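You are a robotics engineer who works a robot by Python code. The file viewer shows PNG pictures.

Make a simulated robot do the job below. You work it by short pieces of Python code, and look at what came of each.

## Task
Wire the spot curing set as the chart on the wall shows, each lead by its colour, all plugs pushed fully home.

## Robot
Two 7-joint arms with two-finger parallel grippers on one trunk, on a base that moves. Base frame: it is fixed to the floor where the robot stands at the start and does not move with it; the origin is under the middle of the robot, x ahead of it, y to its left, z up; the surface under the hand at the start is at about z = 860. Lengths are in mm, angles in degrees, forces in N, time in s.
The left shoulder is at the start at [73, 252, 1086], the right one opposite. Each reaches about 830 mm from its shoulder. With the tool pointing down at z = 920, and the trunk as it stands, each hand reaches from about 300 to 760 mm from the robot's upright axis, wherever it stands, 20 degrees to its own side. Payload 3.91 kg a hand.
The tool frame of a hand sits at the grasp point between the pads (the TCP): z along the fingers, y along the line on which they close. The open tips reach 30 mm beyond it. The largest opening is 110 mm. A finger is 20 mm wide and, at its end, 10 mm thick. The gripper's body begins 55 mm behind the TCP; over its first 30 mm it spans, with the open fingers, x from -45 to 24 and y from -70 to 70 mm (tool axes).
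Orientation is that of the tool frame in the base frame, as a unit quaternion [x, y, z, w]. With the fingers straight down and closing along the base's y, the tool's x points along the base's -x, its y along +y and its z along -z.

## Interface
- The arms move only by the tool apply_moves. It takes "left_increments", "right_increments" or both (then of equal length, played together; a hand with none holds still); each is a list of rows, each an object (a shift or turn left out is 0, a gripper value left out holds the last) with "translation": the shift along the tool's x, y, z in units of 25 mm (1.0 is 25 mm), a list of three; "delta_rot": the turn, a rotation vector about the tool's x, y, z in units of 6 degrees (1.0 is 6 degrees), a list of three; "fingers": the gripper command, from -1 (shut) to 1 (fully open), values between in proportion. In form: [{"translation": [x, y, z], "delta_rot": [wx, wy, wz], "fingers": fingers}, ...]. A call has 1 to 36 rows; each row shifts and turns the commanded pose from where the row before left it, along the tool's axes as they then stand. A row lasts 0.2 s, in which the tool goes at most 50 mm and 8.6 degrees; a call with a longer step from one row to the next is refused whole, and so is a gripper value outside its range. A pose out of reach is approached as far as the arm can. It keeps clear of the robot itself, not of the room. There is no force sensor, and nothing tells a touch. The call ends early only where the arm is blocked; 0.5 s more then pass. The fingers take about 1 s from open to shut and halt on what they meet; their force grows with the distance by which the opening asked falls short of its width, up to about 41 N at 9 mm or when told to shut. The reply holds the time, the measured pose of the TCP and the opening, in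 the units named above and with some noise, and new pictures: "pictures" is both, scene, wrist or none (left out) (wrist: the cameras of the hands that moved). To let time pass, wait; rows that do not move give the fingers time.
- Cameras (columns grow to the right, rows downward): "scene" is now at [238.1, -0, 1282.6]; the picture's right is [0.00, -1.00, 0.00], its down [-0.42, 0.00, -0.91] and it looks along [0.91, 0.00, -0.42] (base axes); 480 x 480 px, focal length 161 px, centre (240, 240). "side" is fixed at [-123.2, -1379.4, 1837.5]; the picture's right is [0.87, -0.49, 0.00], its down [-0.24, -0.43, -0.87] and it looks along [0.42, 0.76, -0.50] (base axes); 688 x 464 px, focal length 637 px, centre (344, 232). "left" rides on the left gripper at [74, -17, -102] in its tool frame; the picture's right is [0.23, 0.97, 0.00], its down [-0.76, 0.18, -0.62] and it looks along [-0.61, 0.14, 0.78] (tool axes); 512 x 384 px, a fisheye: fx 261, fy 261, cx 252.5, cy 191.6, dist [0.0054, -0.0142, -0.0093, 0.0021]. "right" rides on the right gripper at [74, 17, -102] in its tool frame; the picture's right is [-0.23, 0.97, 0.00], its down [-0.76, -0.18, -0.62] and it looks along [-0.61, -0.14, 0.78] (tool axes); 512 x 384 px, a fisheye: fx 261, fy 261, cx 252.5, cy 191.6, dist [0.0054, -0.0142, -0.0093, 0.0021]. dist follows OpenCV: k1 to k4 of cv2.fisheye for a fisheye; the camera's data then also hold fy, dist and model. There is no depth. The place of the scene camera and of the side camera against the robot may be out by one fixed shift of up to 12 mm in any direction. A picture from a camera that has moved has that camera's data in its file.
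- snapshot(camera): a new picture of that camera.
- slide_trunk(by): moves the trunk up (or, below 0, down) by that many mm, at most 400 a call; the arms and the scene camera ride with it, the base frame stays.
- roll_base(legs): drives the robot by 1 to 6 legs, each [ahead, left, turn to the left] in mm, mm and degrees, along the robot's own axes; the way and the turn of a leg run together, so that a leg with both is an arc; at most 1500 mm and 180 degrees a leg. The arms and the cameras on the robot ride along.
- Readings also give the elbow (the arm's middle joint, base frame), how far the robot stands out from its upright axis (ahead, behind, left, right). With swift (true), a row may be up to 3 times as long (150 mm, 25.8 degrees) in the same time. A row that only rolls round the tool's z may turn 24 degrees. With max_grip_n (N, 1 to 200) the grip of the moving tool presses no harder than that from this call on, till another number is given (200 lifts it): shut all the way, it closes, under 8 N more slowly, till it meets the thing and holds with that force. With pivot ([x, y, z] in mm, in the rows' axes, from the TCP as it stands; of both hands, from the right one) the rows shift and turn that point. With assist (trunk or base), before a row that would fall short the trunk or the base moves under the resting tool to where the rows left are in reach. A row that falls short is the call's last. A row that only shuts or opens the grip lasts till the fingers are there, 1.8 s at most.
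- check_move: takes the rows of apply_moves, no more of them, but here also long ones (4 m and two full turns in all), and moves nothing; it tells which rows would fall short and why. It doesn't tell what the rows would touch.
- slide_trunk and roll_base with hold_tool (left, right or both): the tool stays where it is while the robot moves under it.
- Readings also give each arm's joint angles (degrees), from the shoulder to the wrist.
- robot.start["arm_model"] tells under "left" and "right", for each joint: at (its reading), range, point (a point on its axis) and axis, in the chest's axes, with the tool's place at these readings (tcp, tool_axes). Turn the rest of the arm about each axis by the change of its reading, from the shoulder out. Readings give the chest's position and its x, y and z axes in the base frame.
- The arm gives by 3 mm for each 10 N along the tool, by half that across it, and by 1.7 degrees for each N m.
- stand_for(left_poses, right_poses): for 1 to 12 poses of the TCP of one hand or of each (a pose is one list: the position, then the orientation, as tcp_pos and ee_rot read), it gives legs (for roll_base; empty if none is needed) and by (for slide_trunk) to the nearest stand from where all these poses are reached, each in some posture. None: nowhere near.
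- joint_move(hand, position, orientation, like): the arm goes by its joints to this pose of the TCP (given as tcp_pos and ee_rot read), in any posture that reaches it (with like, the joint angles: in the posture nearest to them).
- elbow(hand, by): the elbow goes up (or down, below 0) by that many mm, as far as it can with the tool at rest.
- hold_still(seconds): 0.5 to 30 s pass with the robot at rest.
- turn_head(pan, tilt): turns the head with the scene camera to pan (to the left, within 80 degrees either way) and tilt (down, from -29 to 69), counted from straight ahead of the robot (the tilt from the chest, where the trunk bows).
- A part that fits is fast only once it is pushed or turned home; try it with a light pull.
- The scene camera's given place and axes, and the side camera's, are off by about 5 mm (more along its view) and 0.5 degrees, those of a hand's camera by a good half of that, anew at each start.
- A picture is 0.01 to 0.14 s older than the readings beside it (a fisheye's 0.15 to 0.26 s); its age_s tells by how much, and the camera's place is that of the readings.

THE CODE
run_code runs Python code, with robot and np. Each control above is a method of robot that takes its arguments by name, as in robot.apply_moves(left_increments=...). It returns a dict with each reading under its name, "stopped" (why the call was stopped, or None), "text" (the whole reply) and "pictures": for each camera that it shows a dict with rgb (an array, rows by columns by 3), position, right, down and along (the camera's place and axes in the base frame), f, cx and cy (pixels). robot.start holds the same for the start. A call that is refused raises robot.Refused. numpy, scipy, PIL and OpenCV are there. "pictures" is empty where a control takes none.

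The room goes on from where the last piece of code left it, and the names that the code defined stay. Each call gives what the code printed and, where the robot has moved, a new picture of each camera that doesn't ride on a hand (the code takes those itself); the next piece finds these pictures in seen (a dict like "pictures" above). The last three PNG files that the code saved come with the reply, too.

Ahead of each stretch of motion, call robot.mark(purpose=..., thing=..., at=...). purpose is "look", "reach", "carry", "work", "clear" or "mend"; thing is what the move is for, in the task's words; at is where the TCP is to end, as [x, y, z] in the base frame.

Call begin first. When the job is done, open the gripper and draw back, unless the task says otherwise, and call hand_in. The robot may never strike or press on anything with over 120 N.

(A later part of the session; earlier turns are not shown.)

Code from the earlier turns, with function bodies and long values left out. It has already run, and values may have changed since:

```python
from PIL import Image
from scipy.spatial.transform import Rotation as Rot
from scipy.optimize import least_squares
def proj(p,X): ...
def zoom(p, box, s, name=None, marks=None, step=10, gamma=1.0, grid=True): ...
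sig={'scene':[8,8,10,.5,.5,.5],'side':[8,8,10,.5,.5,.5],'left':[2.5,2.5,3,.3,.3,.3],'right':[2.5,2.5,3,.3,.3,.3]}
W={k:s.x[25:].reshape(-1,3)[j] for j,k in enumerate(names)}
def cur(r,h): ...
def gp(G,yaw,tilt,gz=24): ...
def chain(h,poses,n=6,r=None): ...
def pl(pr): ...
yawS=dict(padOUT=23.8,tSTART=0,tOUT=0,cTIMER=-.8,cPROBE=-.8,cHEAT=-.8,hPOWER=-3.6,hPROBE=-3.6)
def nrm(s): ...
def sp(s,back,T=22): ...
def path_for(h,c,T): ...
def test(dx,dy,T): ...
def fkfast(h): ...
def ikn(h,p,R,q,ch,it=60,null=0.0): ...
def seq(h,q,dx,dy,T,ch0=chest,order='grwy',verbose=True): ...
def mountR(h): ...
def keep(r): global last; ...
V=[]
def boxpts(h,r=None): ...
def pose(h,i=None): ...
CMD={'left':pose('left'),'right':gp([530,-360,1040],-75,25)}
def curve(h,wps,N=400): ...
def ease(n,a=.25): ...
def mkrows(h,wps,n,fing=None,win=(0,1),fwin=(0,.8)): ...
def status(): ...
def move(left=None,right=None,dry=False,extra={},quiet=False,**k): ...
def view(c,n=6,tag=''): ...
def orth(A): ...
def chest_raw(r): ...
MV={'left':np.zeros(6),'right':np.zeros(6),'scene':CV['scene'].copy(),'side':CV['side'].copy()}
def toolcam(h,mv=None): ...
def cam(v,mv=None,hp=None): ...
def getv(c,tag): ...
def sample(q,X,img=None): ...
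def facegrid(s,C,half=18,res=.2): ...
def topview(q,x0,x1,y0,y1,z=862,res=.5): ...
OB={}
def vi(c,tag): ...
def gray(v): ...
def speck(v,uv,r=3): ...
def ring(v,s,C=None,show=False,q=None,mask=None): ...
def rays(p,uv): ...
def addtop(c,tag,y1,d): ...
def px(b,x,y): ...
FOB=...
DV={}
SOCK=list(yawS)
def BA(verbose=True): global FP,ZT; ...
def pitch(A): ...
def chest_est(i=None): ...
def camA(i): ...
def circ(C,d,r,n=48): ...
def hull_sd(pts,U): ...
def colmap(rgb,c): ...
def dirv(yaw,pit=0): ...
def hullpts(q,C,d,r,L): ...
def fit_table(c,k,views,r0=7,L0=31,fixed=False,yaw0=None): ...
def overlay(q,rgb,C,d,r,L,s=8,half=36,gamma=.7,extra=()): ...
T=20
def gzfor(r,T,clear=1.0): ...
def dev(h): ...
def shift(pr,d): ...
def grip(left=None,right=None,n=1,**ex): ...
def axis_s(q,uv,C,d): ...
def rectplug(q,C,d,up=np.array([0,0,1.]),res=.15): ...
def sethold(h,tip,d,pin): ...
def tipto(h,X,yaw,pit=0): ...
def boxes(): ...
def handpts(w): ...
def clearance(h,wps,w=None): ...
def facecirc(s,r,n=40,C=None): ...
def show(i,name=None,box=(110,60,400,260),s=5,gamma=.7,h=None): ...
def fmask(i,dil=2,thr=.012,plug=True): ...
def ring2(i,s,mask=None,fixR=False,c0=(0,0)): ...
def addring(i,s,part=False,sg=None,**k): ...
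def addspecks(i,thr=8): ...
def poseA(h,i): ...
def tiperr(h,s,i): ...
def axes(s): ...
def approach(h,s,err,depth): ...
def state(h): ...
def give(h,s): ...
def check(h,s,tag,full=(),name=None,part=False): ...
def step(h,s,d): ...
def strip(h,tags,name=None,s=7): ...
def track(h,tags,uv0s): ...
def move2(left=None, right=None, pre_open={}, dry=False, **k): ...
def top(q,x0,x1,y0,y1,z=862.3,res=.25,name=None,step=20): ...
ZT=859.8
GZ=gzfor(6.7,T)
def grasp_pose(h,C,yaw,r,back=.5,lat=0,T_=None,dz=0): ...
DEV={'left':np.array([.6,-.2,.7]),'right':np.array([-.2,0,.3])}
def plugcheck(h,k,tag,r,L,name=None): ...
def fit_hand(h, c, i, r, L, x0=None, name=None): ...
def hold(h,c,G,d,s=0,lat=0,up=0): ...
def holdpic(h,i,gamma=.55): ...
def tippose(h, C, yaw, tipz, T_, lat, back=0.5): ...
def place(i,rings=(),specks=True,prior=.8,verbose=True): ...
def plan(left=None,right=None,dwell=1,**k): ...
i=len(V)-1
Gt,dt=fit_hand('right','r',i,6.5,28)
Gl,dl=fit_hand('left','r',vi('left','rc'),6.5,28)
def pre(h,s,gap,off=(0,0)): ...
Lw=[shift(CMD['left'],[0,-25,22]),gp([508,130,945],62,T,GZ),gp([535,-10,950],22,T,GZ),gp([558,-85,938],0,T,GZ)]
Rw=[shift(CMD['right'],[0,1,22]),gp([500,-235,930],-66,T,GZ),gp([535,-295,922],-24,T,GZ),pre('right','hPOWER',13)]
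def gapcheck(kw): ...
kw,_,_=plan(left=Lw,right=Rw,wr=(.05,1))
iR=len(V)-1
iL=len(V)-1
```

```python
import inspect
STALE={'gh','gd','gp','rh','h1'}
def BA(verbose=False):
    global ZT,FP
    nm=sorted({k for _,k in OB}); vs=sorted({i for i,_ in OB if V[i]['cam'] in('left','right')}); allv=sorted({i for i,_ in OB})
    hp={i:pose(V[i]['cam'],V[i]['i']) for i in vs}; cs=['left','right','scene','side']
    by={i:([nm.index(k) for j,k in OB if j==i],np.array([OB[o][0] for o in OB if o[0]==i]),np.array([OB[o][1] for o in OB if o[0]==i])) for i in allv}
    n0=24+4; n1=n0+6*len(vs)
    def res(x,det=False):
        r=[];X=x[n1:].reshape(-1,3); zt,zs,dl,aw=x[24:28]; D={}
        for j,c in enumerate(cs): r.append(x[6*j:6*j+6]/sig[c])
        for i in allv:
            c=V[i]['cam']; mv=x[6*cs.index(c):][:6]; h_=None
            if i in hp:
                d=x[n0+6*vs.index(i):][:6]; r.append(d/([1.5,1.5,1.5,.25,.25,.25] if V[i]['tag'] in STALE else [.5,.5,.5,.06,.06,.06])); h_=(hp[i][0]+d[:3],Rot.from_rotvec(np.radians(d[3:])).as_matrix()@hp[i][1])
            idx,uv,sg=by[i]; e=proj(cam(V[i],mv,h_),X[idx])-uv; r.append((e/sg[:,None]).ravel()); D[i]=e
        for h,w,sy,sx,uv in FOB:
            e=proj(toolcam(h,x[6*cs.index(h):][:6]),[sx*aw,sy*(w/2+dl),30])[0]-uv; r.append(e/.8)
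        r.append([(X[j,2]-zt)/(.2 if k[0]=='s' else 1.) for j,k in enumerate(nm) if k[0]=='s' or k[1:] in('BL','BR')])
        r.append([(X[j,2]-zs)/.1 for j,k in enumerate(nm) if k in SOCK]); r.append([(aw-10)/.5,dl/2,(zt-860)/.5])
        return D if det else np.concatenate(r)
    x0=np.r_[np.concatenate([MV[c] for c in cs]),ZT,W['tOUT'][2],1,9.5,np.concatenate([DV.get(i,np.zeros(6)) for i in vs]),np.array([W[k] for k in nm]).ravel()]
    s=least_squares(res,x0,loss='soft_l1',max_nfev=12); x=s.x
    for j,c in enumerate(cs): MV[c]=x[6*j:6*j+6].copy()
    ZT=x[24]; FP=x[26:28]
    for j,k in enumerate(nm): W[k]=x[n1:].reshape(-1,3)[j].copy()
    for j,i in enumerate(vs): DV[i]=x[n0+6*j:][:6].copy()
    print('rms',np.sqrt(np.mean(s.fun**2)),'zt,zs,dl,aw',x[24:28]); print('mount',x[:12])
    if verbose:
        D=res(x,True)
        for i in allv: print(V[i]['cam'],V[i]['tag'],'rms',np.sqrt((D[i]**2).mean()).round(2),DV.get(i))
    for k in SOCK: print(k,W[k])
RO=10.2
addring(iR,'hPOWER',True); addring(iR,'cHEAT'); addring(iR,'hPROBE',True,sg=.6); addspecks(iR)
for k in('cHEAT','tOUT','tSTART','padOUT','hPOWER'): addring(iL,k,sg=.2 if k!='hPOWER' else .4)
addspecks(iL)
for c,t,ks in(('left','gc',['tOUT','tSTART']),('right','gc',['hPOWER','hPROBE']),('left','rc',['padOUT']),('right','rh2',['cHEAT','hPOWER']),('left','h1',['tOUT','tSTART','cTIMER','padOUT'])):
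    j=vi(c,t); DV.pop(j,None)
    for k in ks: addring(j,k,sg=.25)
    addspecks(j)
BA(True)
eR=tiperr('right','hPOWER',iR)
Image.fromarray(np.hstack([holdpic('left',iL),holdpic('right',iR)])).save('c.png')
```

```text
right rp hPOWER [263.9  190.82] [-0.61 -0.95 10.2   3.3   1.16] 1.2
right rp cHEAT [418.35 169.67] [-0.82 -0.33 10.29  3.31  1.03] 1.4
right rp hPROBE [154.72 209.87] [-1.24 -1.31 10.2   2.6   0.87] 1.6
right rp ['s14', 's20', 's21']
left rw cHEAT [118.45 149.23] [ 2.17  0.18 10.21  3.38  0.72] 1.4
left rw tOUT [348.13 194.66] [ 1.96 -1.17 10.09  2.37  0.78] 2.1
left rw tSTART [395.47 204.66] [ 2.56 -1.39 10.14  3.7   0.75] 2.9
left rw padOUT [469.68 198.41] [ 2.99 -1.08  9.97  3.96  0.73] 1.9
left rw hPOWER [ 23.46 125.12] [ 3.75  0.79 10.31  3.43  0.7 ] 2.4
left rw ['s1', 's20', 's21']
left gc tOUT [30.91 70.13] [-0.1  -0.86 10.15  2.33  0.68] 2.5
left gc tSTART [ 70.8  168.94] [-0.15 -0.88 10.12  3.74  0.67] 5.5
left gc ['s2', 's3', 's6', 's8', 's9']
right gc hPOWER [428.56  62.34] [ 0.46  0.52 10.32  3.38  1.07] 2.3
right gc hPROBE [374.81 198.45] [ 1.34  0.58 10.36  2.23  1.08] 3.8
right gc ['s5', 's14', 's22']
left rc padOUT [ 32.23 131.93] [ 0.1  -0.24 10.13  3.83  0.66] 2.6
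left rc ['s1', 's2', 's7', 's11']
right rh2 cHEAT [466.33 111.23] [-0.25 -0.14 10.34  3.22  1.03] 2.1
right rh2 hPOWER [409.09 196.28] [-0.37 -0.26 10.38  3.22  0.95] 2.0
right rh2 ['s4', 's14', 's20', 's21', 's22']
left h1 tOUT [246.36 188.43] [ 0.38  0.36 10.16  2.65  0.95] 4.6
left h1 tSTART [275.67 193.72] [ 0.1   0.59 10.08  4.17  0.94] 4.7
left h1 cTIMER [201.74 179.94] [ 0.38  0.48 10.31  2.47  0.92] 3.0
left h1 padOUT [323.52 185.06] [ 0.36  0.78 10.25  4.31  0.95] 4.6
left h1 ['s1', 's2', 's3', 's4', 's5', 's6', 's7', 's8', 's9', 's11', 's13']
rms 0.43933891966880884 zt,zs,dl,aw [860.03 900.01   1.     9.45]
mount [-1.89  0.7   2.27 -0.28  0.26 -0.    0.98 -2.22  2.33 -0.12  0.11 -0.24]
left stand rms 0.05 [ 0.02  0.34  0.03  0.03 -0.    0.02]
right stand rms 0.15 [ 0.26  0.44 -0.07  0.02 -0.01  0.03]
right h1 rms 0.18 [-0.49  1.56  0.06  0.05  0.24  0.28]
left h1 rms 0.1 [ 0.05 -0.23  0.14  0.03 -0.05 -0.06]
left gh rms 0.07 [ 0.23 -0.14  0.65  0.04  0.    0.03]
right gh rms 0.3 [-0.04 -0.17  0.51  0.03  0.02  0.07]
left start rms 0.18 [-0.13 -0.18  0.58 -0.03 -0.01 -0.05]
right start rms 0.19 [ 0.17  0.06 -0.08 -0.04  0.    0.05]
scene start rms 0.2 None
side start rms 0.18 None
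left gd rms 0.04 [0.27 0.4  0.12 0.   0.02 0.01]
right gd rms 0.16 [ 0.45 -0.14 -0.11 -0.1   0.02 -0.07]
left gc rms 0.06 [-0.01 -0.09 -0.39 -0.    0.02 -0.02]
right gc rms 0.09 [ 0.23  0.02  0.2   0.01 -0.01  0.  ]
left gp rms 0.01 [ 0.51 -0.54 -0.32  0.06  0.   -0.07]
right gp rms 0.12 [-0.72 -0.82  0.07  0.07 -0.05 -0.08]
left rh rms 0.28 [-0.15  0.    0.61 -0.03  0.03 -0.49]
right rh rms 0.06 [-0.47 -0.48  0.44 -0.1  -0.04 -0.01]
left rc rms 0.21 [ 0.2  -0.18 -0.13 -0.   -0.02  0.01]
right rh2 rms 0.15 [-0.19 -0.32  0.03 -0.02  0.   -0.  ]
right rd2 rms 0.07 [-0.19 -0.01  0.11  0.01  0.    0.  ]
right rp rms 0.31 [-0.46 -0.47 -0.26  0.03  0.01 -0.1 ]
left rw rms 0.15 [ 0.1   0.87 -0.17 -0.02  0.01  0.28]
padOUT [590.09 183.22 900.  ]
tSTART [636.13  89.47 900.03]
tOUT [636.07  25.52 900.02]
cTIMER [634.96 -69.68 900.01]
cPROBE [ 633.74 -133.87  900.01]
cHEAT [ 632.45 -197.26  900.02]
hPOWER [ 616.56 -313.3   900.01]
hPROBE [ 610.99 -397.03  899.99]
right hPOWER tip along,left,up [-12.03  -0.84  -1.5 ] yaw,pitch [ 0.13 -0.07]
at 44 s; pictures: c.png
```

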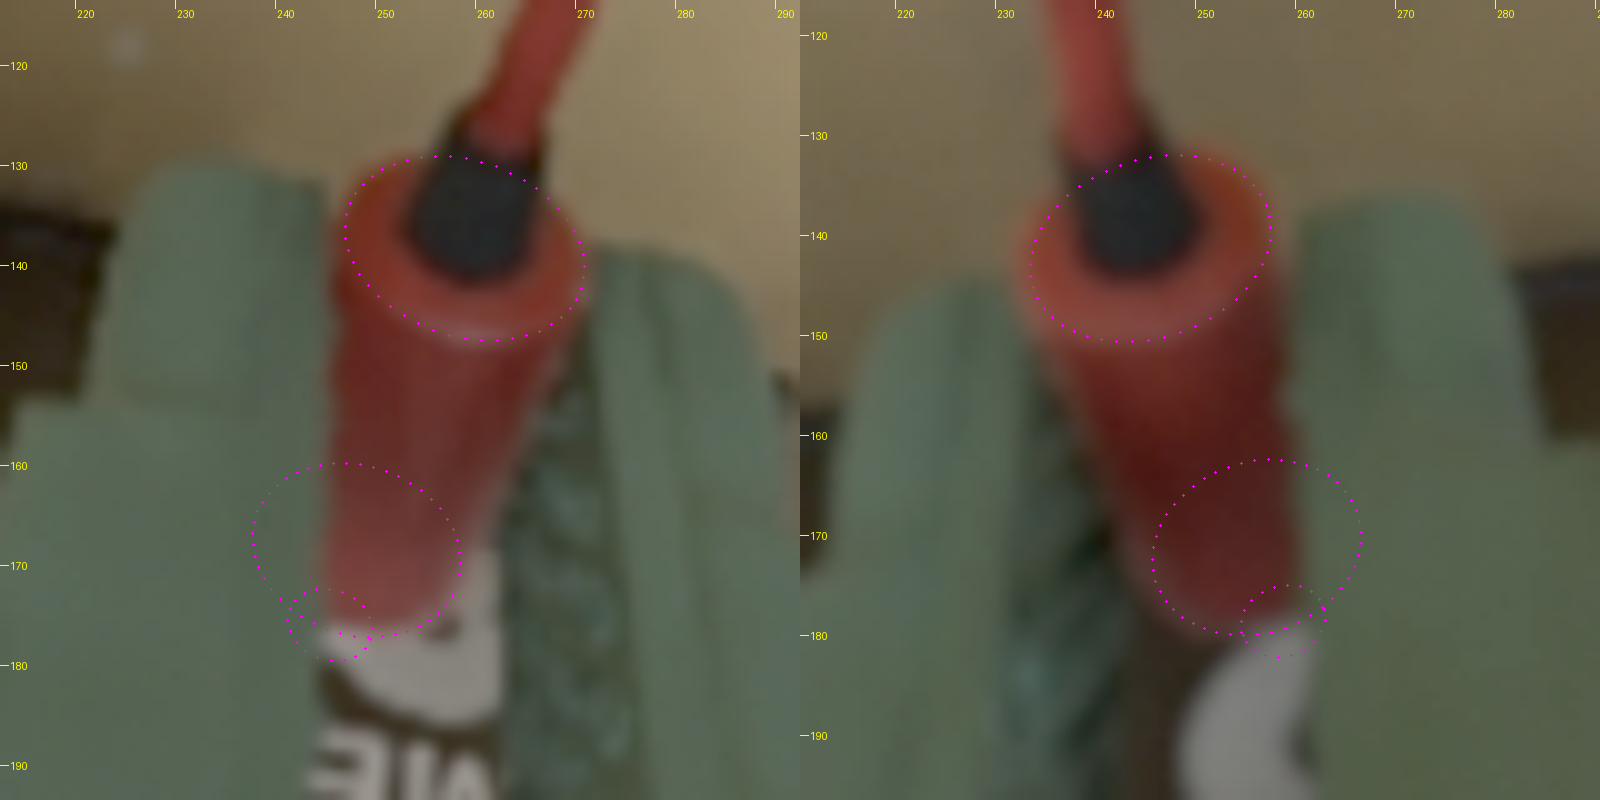

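```python
S0={h:state(h) for h in('left','right')}
Rw=approach('right','hPOWER',eR-[0,.25,-.1],4)
robot.mark(purpose='work',thing='red plug into SPOT HEATER POWER',at=[float(x) for x in Rw[-1][0]])
move(right=Rw,n=6); give('right','hPOWER')
DP={'right':DV[iR],'left':DV[iL]}
check('right','hPOWER','r4',['cHEAT'],part=True); strip('right',['rp','r4'],'a.png',s=10);
```

```text
6 rows
left pos [549.01 -86.29 964.57] dev(world) [ 0.44 -1.29  0.66] rot [ 0.06 -0.15 -0.07] w 12.4 q [138.3, 15.3, -100.9, 99.2, 85.6, -79.0, 84.5] read-fk [ 0.39 -0.41  0.73]
right pos [ 585.69 -310.14  925.32] dev(world) [-0.91  0.07 -1.1 ] rot [-0.2   0.34  0.06] w 12.5 q [139.2, 42.0, -110.9, 106.4, -98.0, 70.8, -110.5] read-fk [ 0.31 -0.36  0.58]
t 45.9 stopped None chest [76.0, -100.4, 1096.9] [0.8595, 0.0, -0.5112] [-350.0, 164.0]
right lag along,left,up [-1.78  0.39 -1.39] rot [-0.2   0.34  0.06]
right r4 cHEAT [421.11 157.09] [ 0.32  0.95 10.2   3.3   1.01] 1.5
right r4 hPOWER [256.97 177.61] [-0.2   1.31 10.2   3.3   1.03] 1.0
dv [-0.45  0.04  1.15  0.03 -0.   -0.05]
right hPOWER tip along,left,up [ 2.08  1.09 -0.22] yaw,pitch [ 0.   -0.32]
at 46 s; pictures: scene, side, a.png
```

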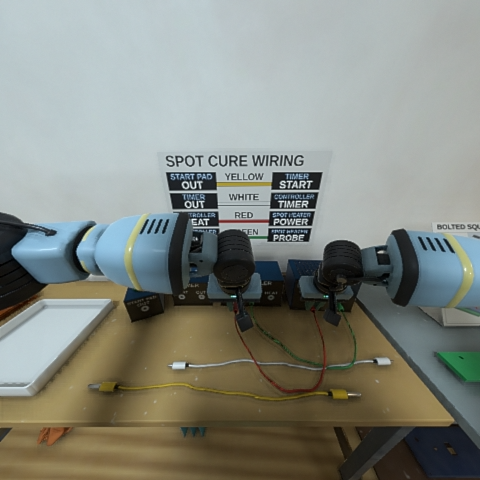

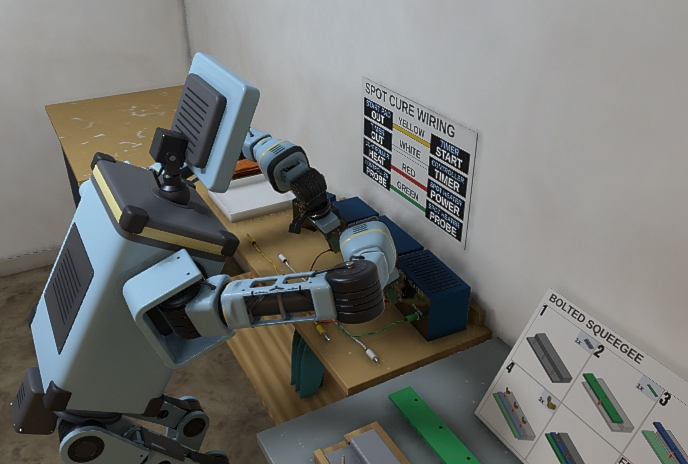

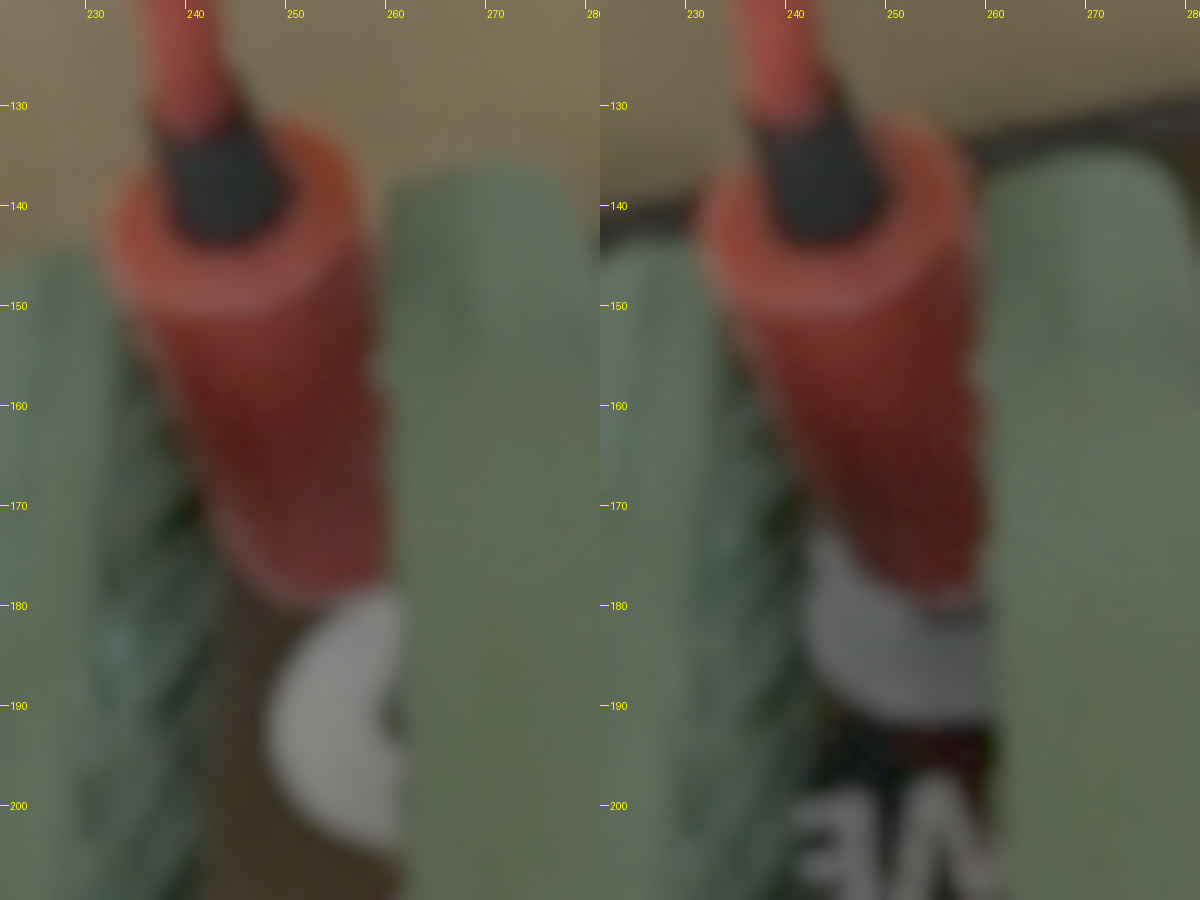

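```python
move(right=step('right','hPOWER',[4,-.6,.2]),n=3); give('right','hPOWER')
check('right','hPOWER','r5',['cHEAT'],part=True); strip('right',['rp','r4','r5'],'a.png',s=8);
```

```text
3 rows
left pos [549.01 -86.25 964.83] dev(world) [ 0.44 -1.25  0.92] rot [ 0.05 -0.16 -0.07] w 12.4 q [138.3, 15.3, -100.9, 99.2, 85.6, -79.0, 84.5] read-fk [ 0.19 -0.15  0.57]
right pos [ 588.54 -310.7   926.08] dev(world) [-2.01  0.36 -0.53] rot [-0.19  0.5   0.09] w 12.5 q [139.1, 41.8, -110.8, 105.6, -97.6, 70.8, -111.2] read-fk [-0.34 -0.3  -0.88]
t 46.9 stopped None chest [75.7, -100.1, 1096.9] [0.8596, 0.0, -0.511] [-350.0, 164.0]
right lag along,left,up [-2.9   0.61 -0.82] rot [-0.19  0.5   0.09]
right r5 cHEAT [423.27 155.47] [ 0.15 -0.49 10.19  3.29  1.02] 1.7
right r5 hPOWER [256.82 176.07] [-0.24 -0.17 10.2   3.3   0.7 ] 0.9
dv [-0.55 -0.11 -0.12 -0.    0.01 -0.06]
right hPOWER tip along,left,up [ 4.79  0.54 -0.83] yaw,pitch [ 0.02 -0.5 ]
at 47 s; pictures: scene, side, a.png
```

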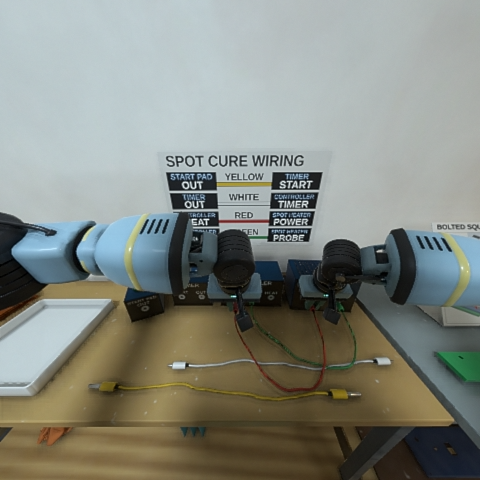

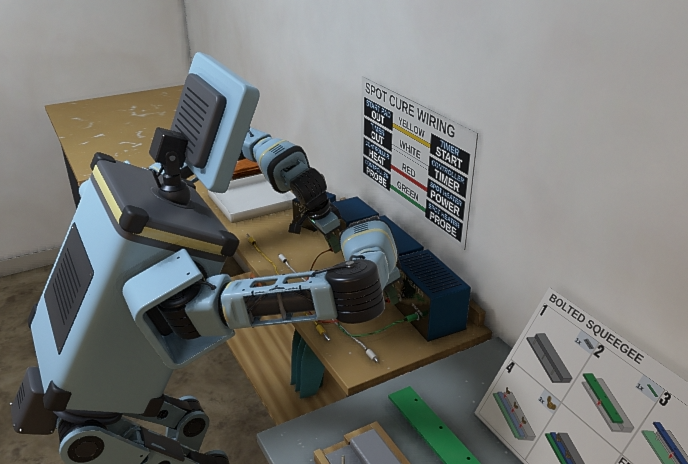

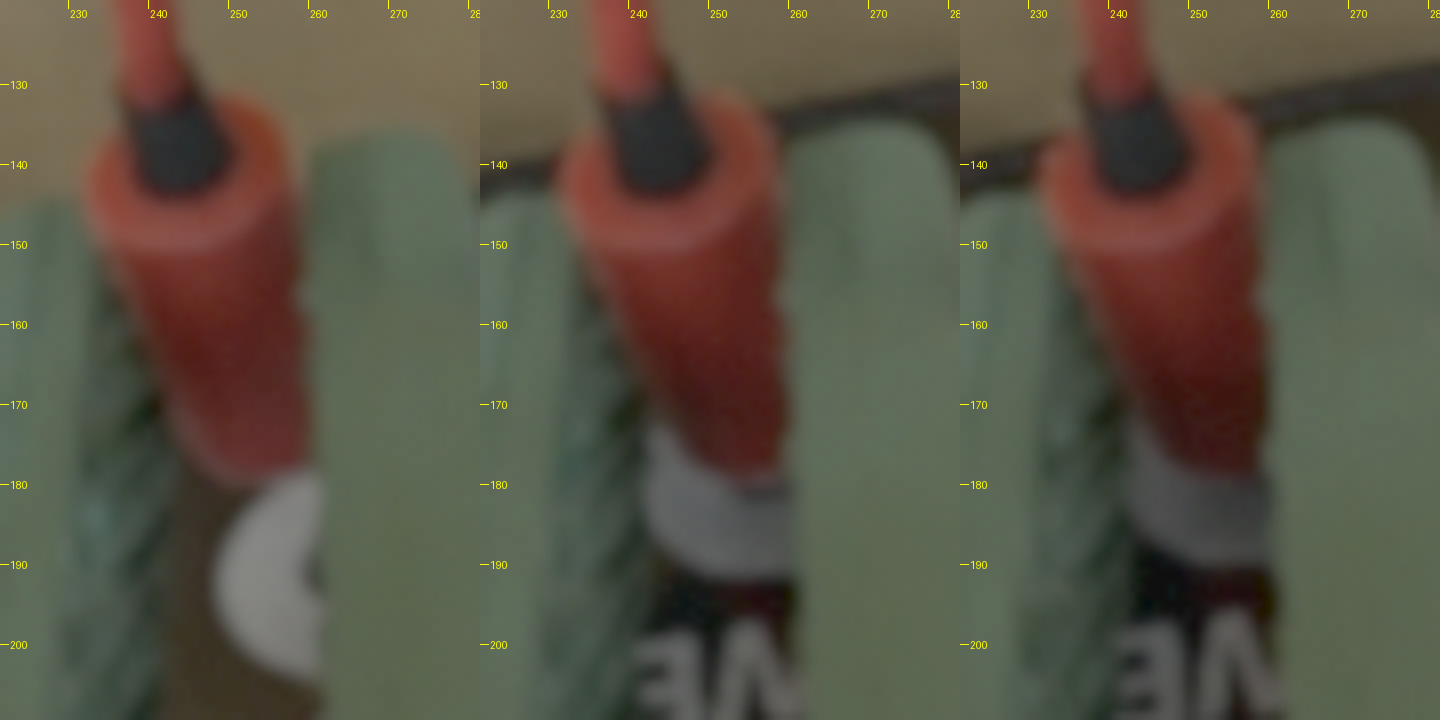

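```python
move(right=step('right','hPOWER',[8,-.2,.3]),n=4); give('right','hPOWER')
check('right','hPOWER','r6',['cHEAT']); strip('right',['g7','r5','r6'],'a.png',s=8);
```

```text
4 rows
left pos [549.01 -86.21 965.16] dev(world) [ 0.44 -1.21  1.25] rot [ 0.04 -0.18 -0.06] w 12.4 q [138.3, 15.3, -100.9, 99.2, 85.6, -79.0, 84.5] read-fk [ 0.09  0.01 -0.06]
right pos [ 595.42 -311.23  926.71] dev(world) [-3.11  0.55 -0.2 ] rot [-0.19  0.81  0.18] w 12.5 q [138.7, 41.2, -110.5, 103.7, -96.9, 70.8, -112.7] read-fk [ 0.28 -0.17 -2.01]
t 48.1 stopped None chest [75.5, -99.9, 1096.9] [0.8597, 0.0, -0.5107] [-350.0, 164.0]
right lag along,left,up [-4.    0.72 -0.49] rot [-0.19  0.81  0.18]
right r6 cHEAT [425.13 151.49] [ 1.68 -2.39 10.01  3.23  0.99] 1.9
dv [-1.72  0.55 -1.18  0.01  0.03 -0.04]
right hPOWER tip along,left,up [10.32  1.1  -1.45] yaw,pitch [ 0.14 -0.83]
at 48 s; pictures: scene, side, a.png
```

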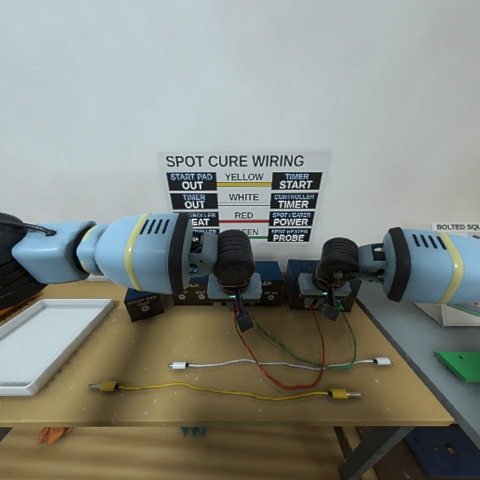

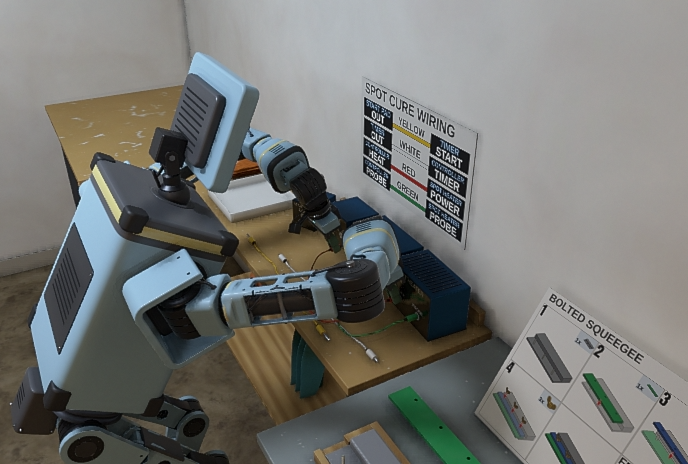

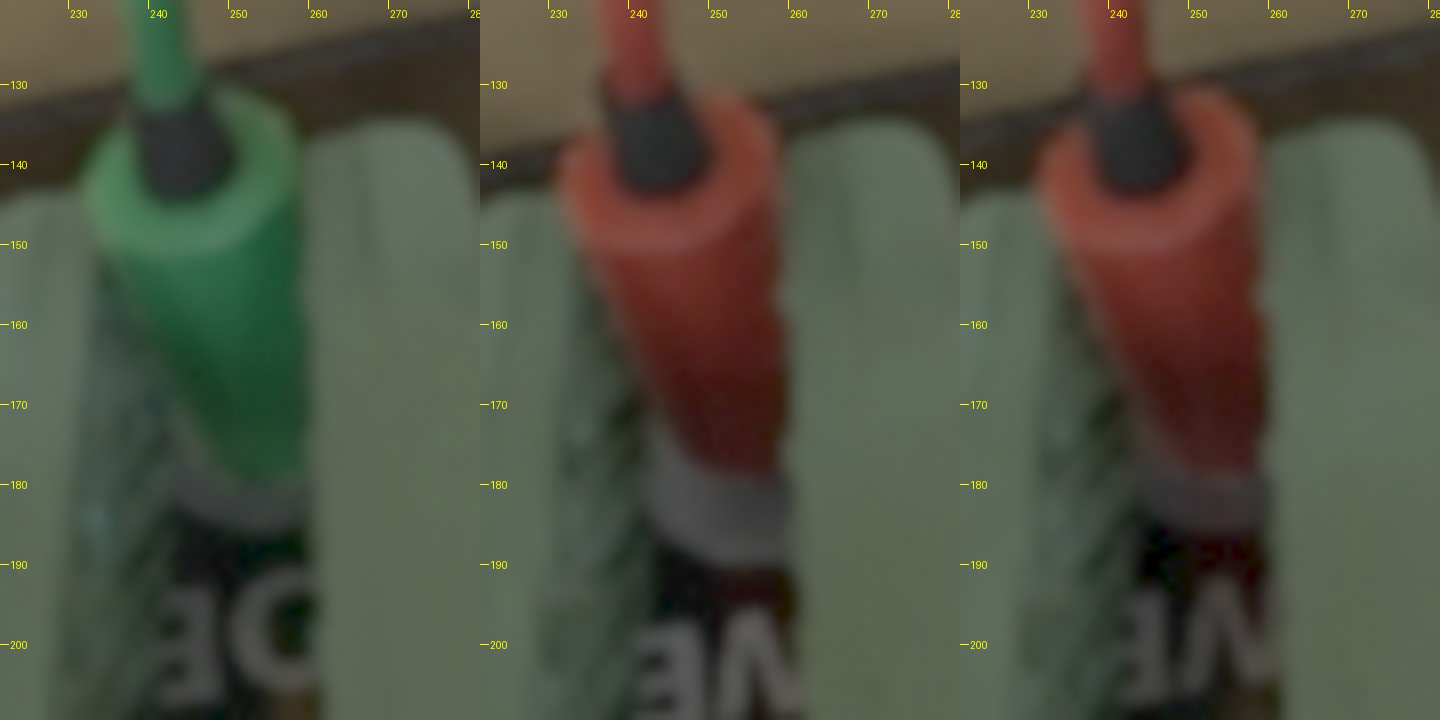

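```python
move(right=step('right','hPOWER',[2,-.2,0]),n=1,dwell=2); give('right','hPOWER')
check('right','hPOWER','r7',['cHEAT']); strip('right',['g7','r6','r7'],'a.png',s=8)
def prof(h,tag,s=None):
    # brightness and colour along the top of the barrel towards the ring's edge
    v=getv(h,tag); u=255 if h=='right' else 249; sl=v['rgb'][172:194,u-1:u+2].astype(float).mean(1)
    print(h,tag,'sum',sl.sum(1).round().astype(int).tolist())
for t in('g7','r5','r6','r7'): prof('right',t)
```

```text
1 rows
left pos [548.76 -86.24 964.9 ] dev(world) [ 0.19 -1.24  0.99] rot [ 0.04 -0.11 -0.07] w 12.4 q [138.2, 15.3, -100.9, 99.2, 85.6, -79.0, 84.5] read-fk [-0.56 -0.36 -0.9 ]
right pos [ 596.43 -311.23  926.74] dev(world) [-4.08  0.88 -0.18] rot [-0.16  0.85  0.28] w 12.5 q [138.6, 41.1, -110.5, 103.4, -96.8, 70.7, -113.0] read-fk [-0.03  0.33 -2.24]
t 48.7 stopped None chest [74.5, -100.2, 1096.6] [0.86, -0.0001, -0.5103] [-350.0, 164.0]
right lag along,left,up [-4.99  0.99 -0.46] rot [-0.16  0.85  0.28]
right r7 cHEAT [426.1  149.46] [ 0.54 -1.52 10.12  3.27  1.01] 1.8
dv [-1.1  -0.08 -0.83  0.02  0.02 -0.07]
right hPOWER tip along,left,up [11.97  0.63 -1.1 ] yaw,pitch [ 0.2  -0.86]
right g7 sum [31, 31, 34, 34, 35, 37, 37, 39, 41, 44, 45, 46, 44, 36, 21, 9, 3, 5, 8, 21, 39, 51]
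right r5 sum [19, 18, 19, 19, 20, 20, 22, 30, 36, 39, 40, 42, 44, 47, 51, 56, 60, 54, 34, 14, 8, 6]
right r6 sum [20, 20, 22, 23, 24, 26, 30, 40, 43, 37, 31, 32, 32, 28, 16, 7, 5, 5, 6, 9, 22, 36]
right r7 sum [18, 20, 21, 21, 22, 21, 22, 31, 35, 34, 32, 28, 19, 9, 5, 4, 5, 5, 7, 15, 25, 33]
at 49 s; pictures: scene, side, a.png
```

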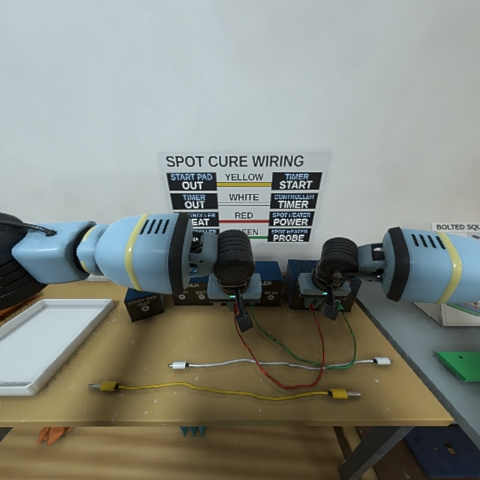

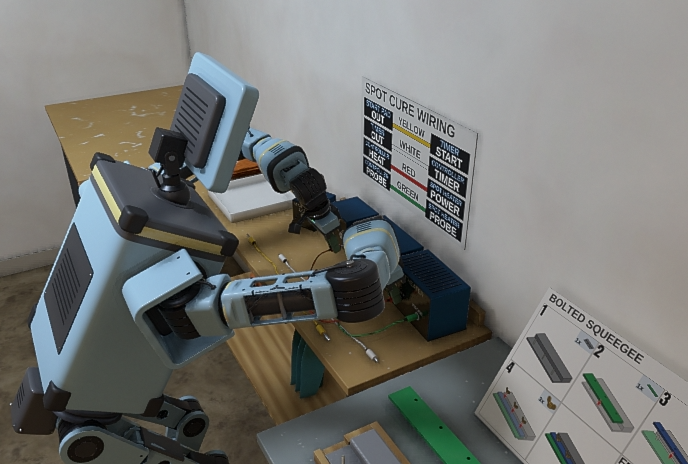

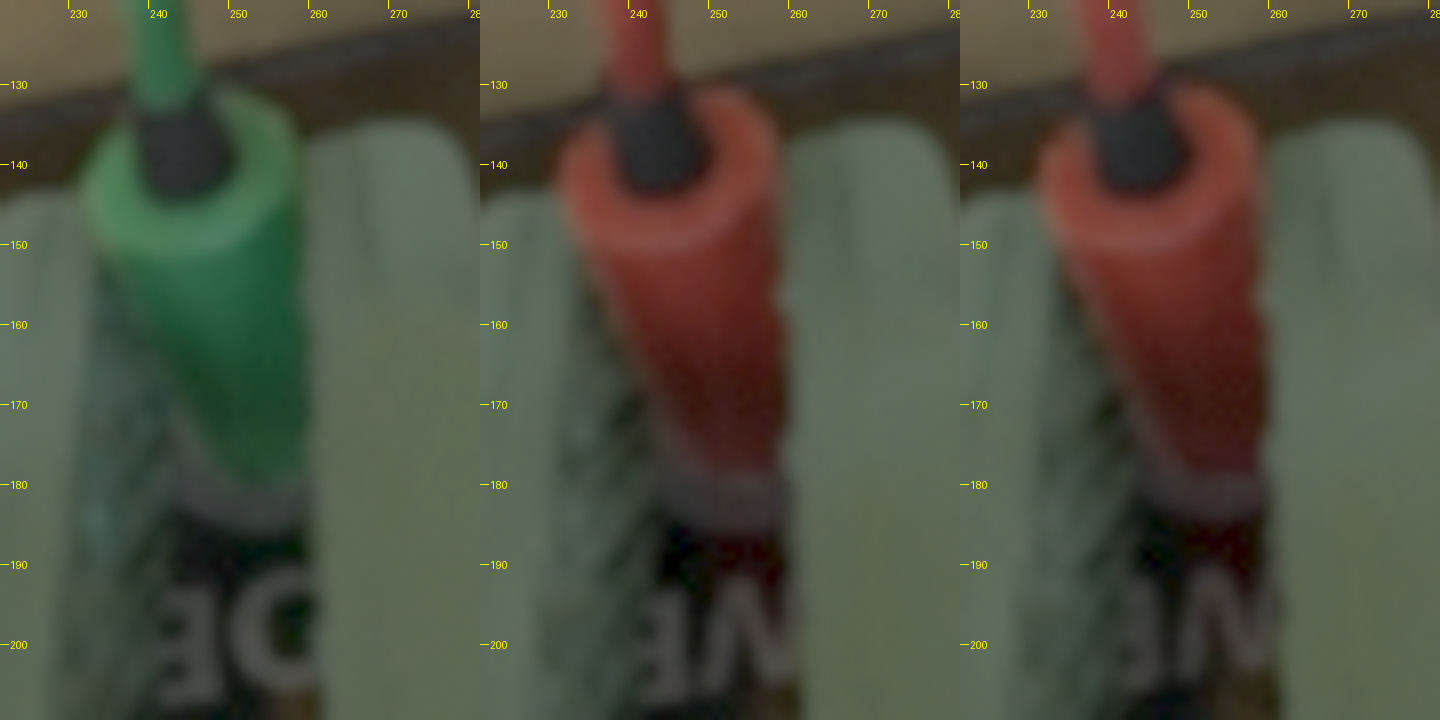

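```python
move(right=step('right','hPOWER',[2.2,-.2,.3]),n=1,dwell=2); give('right','hPOWER')
check('right','hPOWER','r8',['cHEAT']); strip('right',['r6','r7','r8'],'a.png',s=8)
for t in('r7','r8'): prof('right',t)
view('left',8,'r8'); show(len(V)-1,'b.png',box=(0,70,90,170),s=10,gamma=.6);
```

```text
1 rows
left pos [548.71 -86.24 965.23] dev(world) [ 0.14 -1.24  1.32] rot [ 0.04 -0.13 -0.07] w 12.4 q [138.2, 15.3, -100.9, 99.2, 85.6, -79.0, 84.5] read-fk [-0.71 -0.26 -1.03]
right pos [ 597.25 -310.73  927.04] dev(world) [-5.44  1.72 -0.18] rot [-0.12  1.06  0.21] w 12.5 q [138.5, 40.9, -110.4, 103.0, -96.5, 70.8, -113.2] read-fk [-0.05 -0.17 -0.64]
t 49.4 stopped None chest [74.2, -100.2, 1096.6] [0.8601, -0.0001, -0.51] [-350.0, 164.0]
right lag along,left,up [-6.41  1.74 -0.47] rot [-0.12  1.06  0.21]
right r8 cHEAT [425.76 148.9 ] [ 0.66 -1.86 10.12  3.27  1.01] 1.7
dv [-1.24 -0.08 -1.02  0.01  0.03 -0.07]
right hPOWER tip along,left,up [12.51  1.15 -1.12] yaw,pitch [ 0.14 -1.08]
right r7 sum [18, 20, 21, 21, 22, 21, 22, 31, 35, 34, 32, 28, 19, 9, 5, 4, 5, 5, 7, 15, 25, 33]
right r8 sum [19, 19, 20, 22, 20, 20, 21, 27, 32, 31, 31, 25, 17, 8, 5, 5, 4, 5, 8, 15, 27, 33]
at 49 s; pictures: scene, side, a.png, b.png
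```

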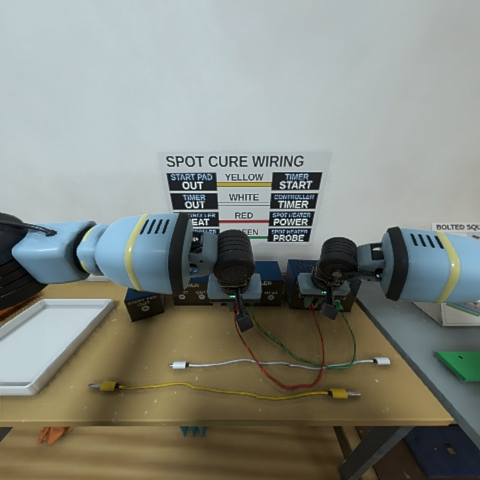

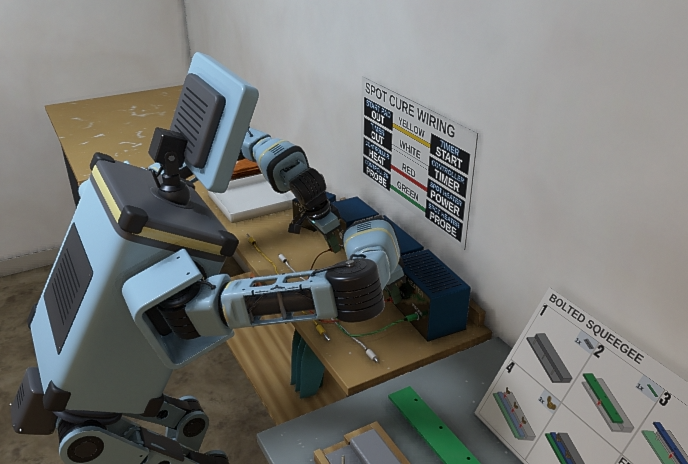

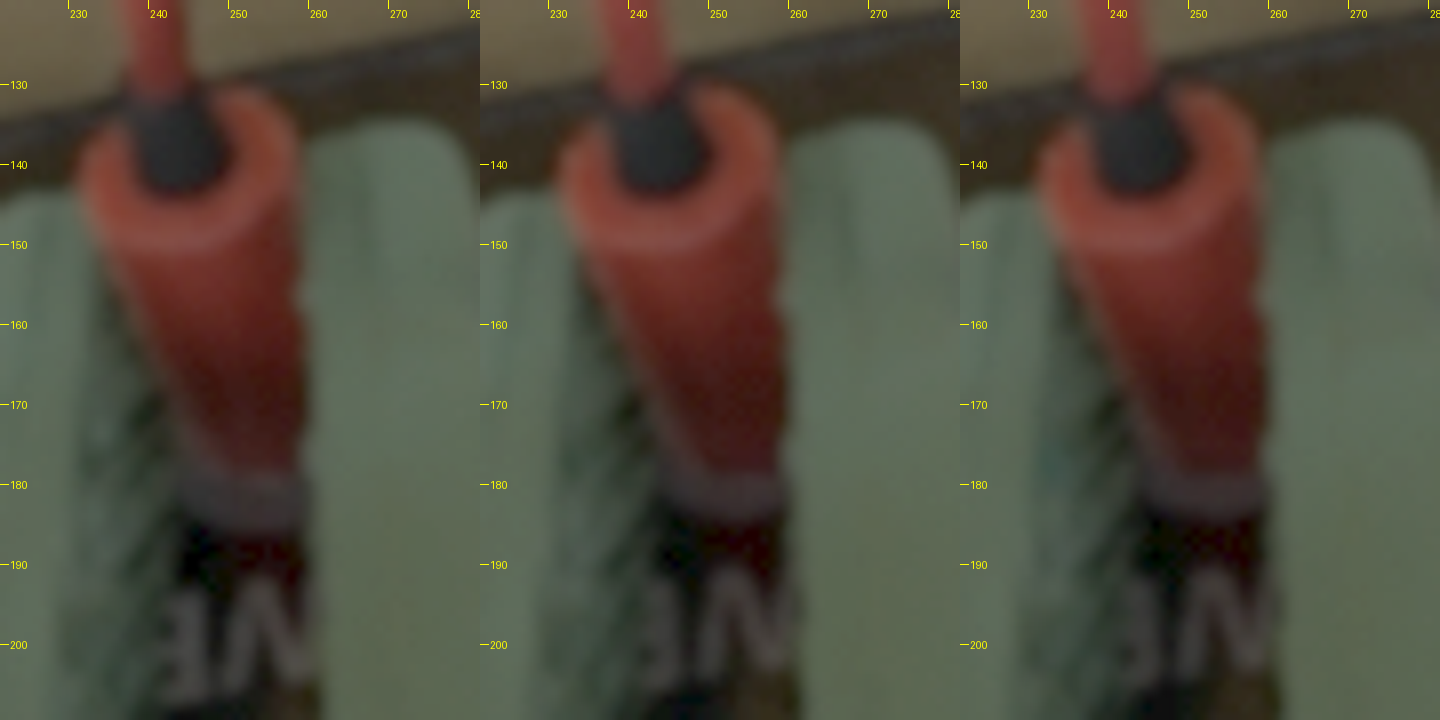

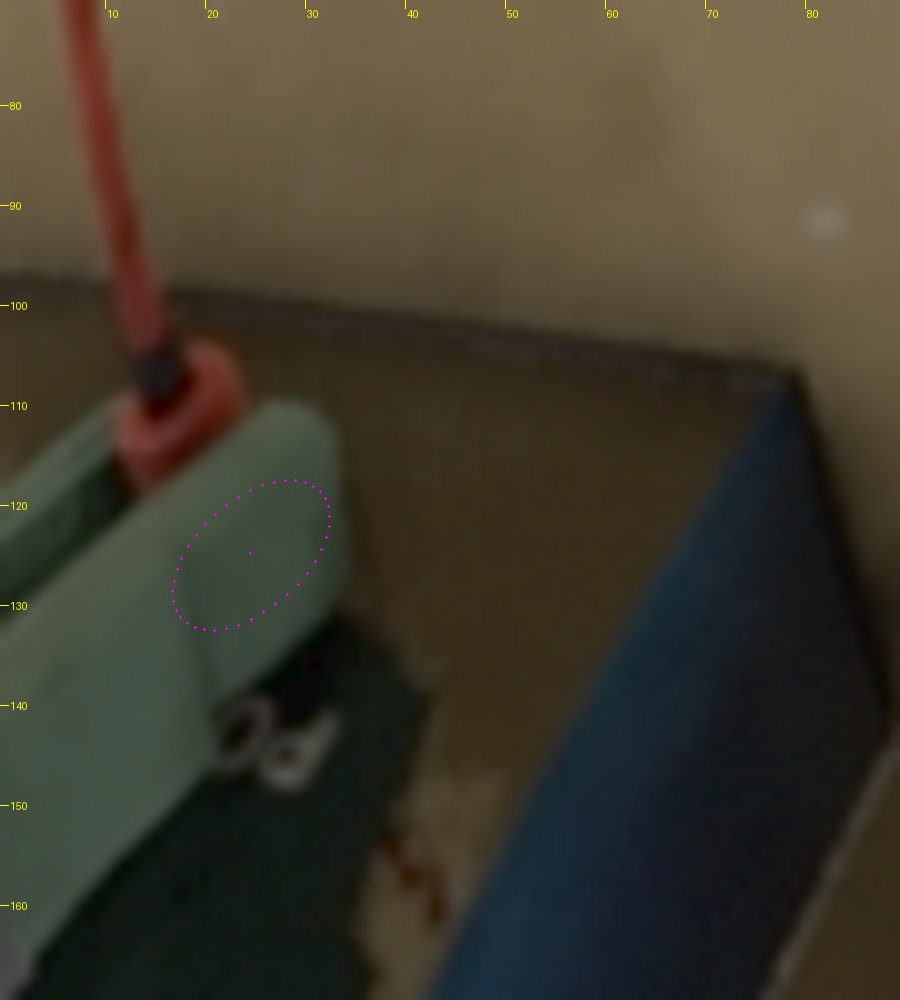

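```python
move(right=step('right','hPOWER',[-8,.6,0]),n=3,dwell=2); give('right','hPOWER')
check('right','hPOWER','r9',['cHEAT']); strip('right',['g7','r8','r9'],'a.png',s=8)
for t in('r8','r9'): prof('right',t)
c=view('scene',8,'r9'); zoom(c,(150,290,420,420),6,'b.png',gamma=.8);
```

```text
3 rows
left pos [548.81 -86.17 963.21] dev(world) [ 0.25 -1.17 -0.7 ] rot [ 0.04 -0.03 -0.06] w 12.4 q [138.2, 15.3, -100.9, 99.2, 85.6, -79.0, 84.5] read-fk [0.59 0.37 0.99]
right pos [ 595.31 -310.75  925.52] dev(world) [ 0.57  0.59 -1.7 ] rot [-0.16  0.11  0.1 ] w 12.5 q [138.6, 41.4, -110.4, 104.3, -97.9, 70.6, -111.9] read-fk [ 1.49 -0.15  0.48]
t 50.5 stopped None chest [76.2, -101.0, 1095.4] [0.8593, 0.0001, -0.5115] [-350.0, 164.0]
right lag along,left,up [-0.34  1.   -1.99] rot [-0.16  0.11  0.1 ]
right r9 cHEAT [425.76 148.74] [-0.14  0.14 10.21  3.3   1.02] 1.6
dv [-0.37 -0.21  0.13  0.05  0.   -0.1 ]
right hPOWER tip along,left,up [11.92  0.88 -0.91] yaw,pitch [-0.01 -0.1 ]
right r8 sum [19, 19, 20, 22, 20, 20, 21, 27, 32, 31, 31, 25, 17, 8, 5, 5, 4, 5, 8, 15, 27, 33]
right r9 sum [19, 21, 22, 24, 23, 22, 25, 33, 36, 34, 31, 27, 20, 11, 6, 4, 5, 4, 9, 16, 26, 33]
at 51 s; pictures: scene, side, a.png, b.png
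```

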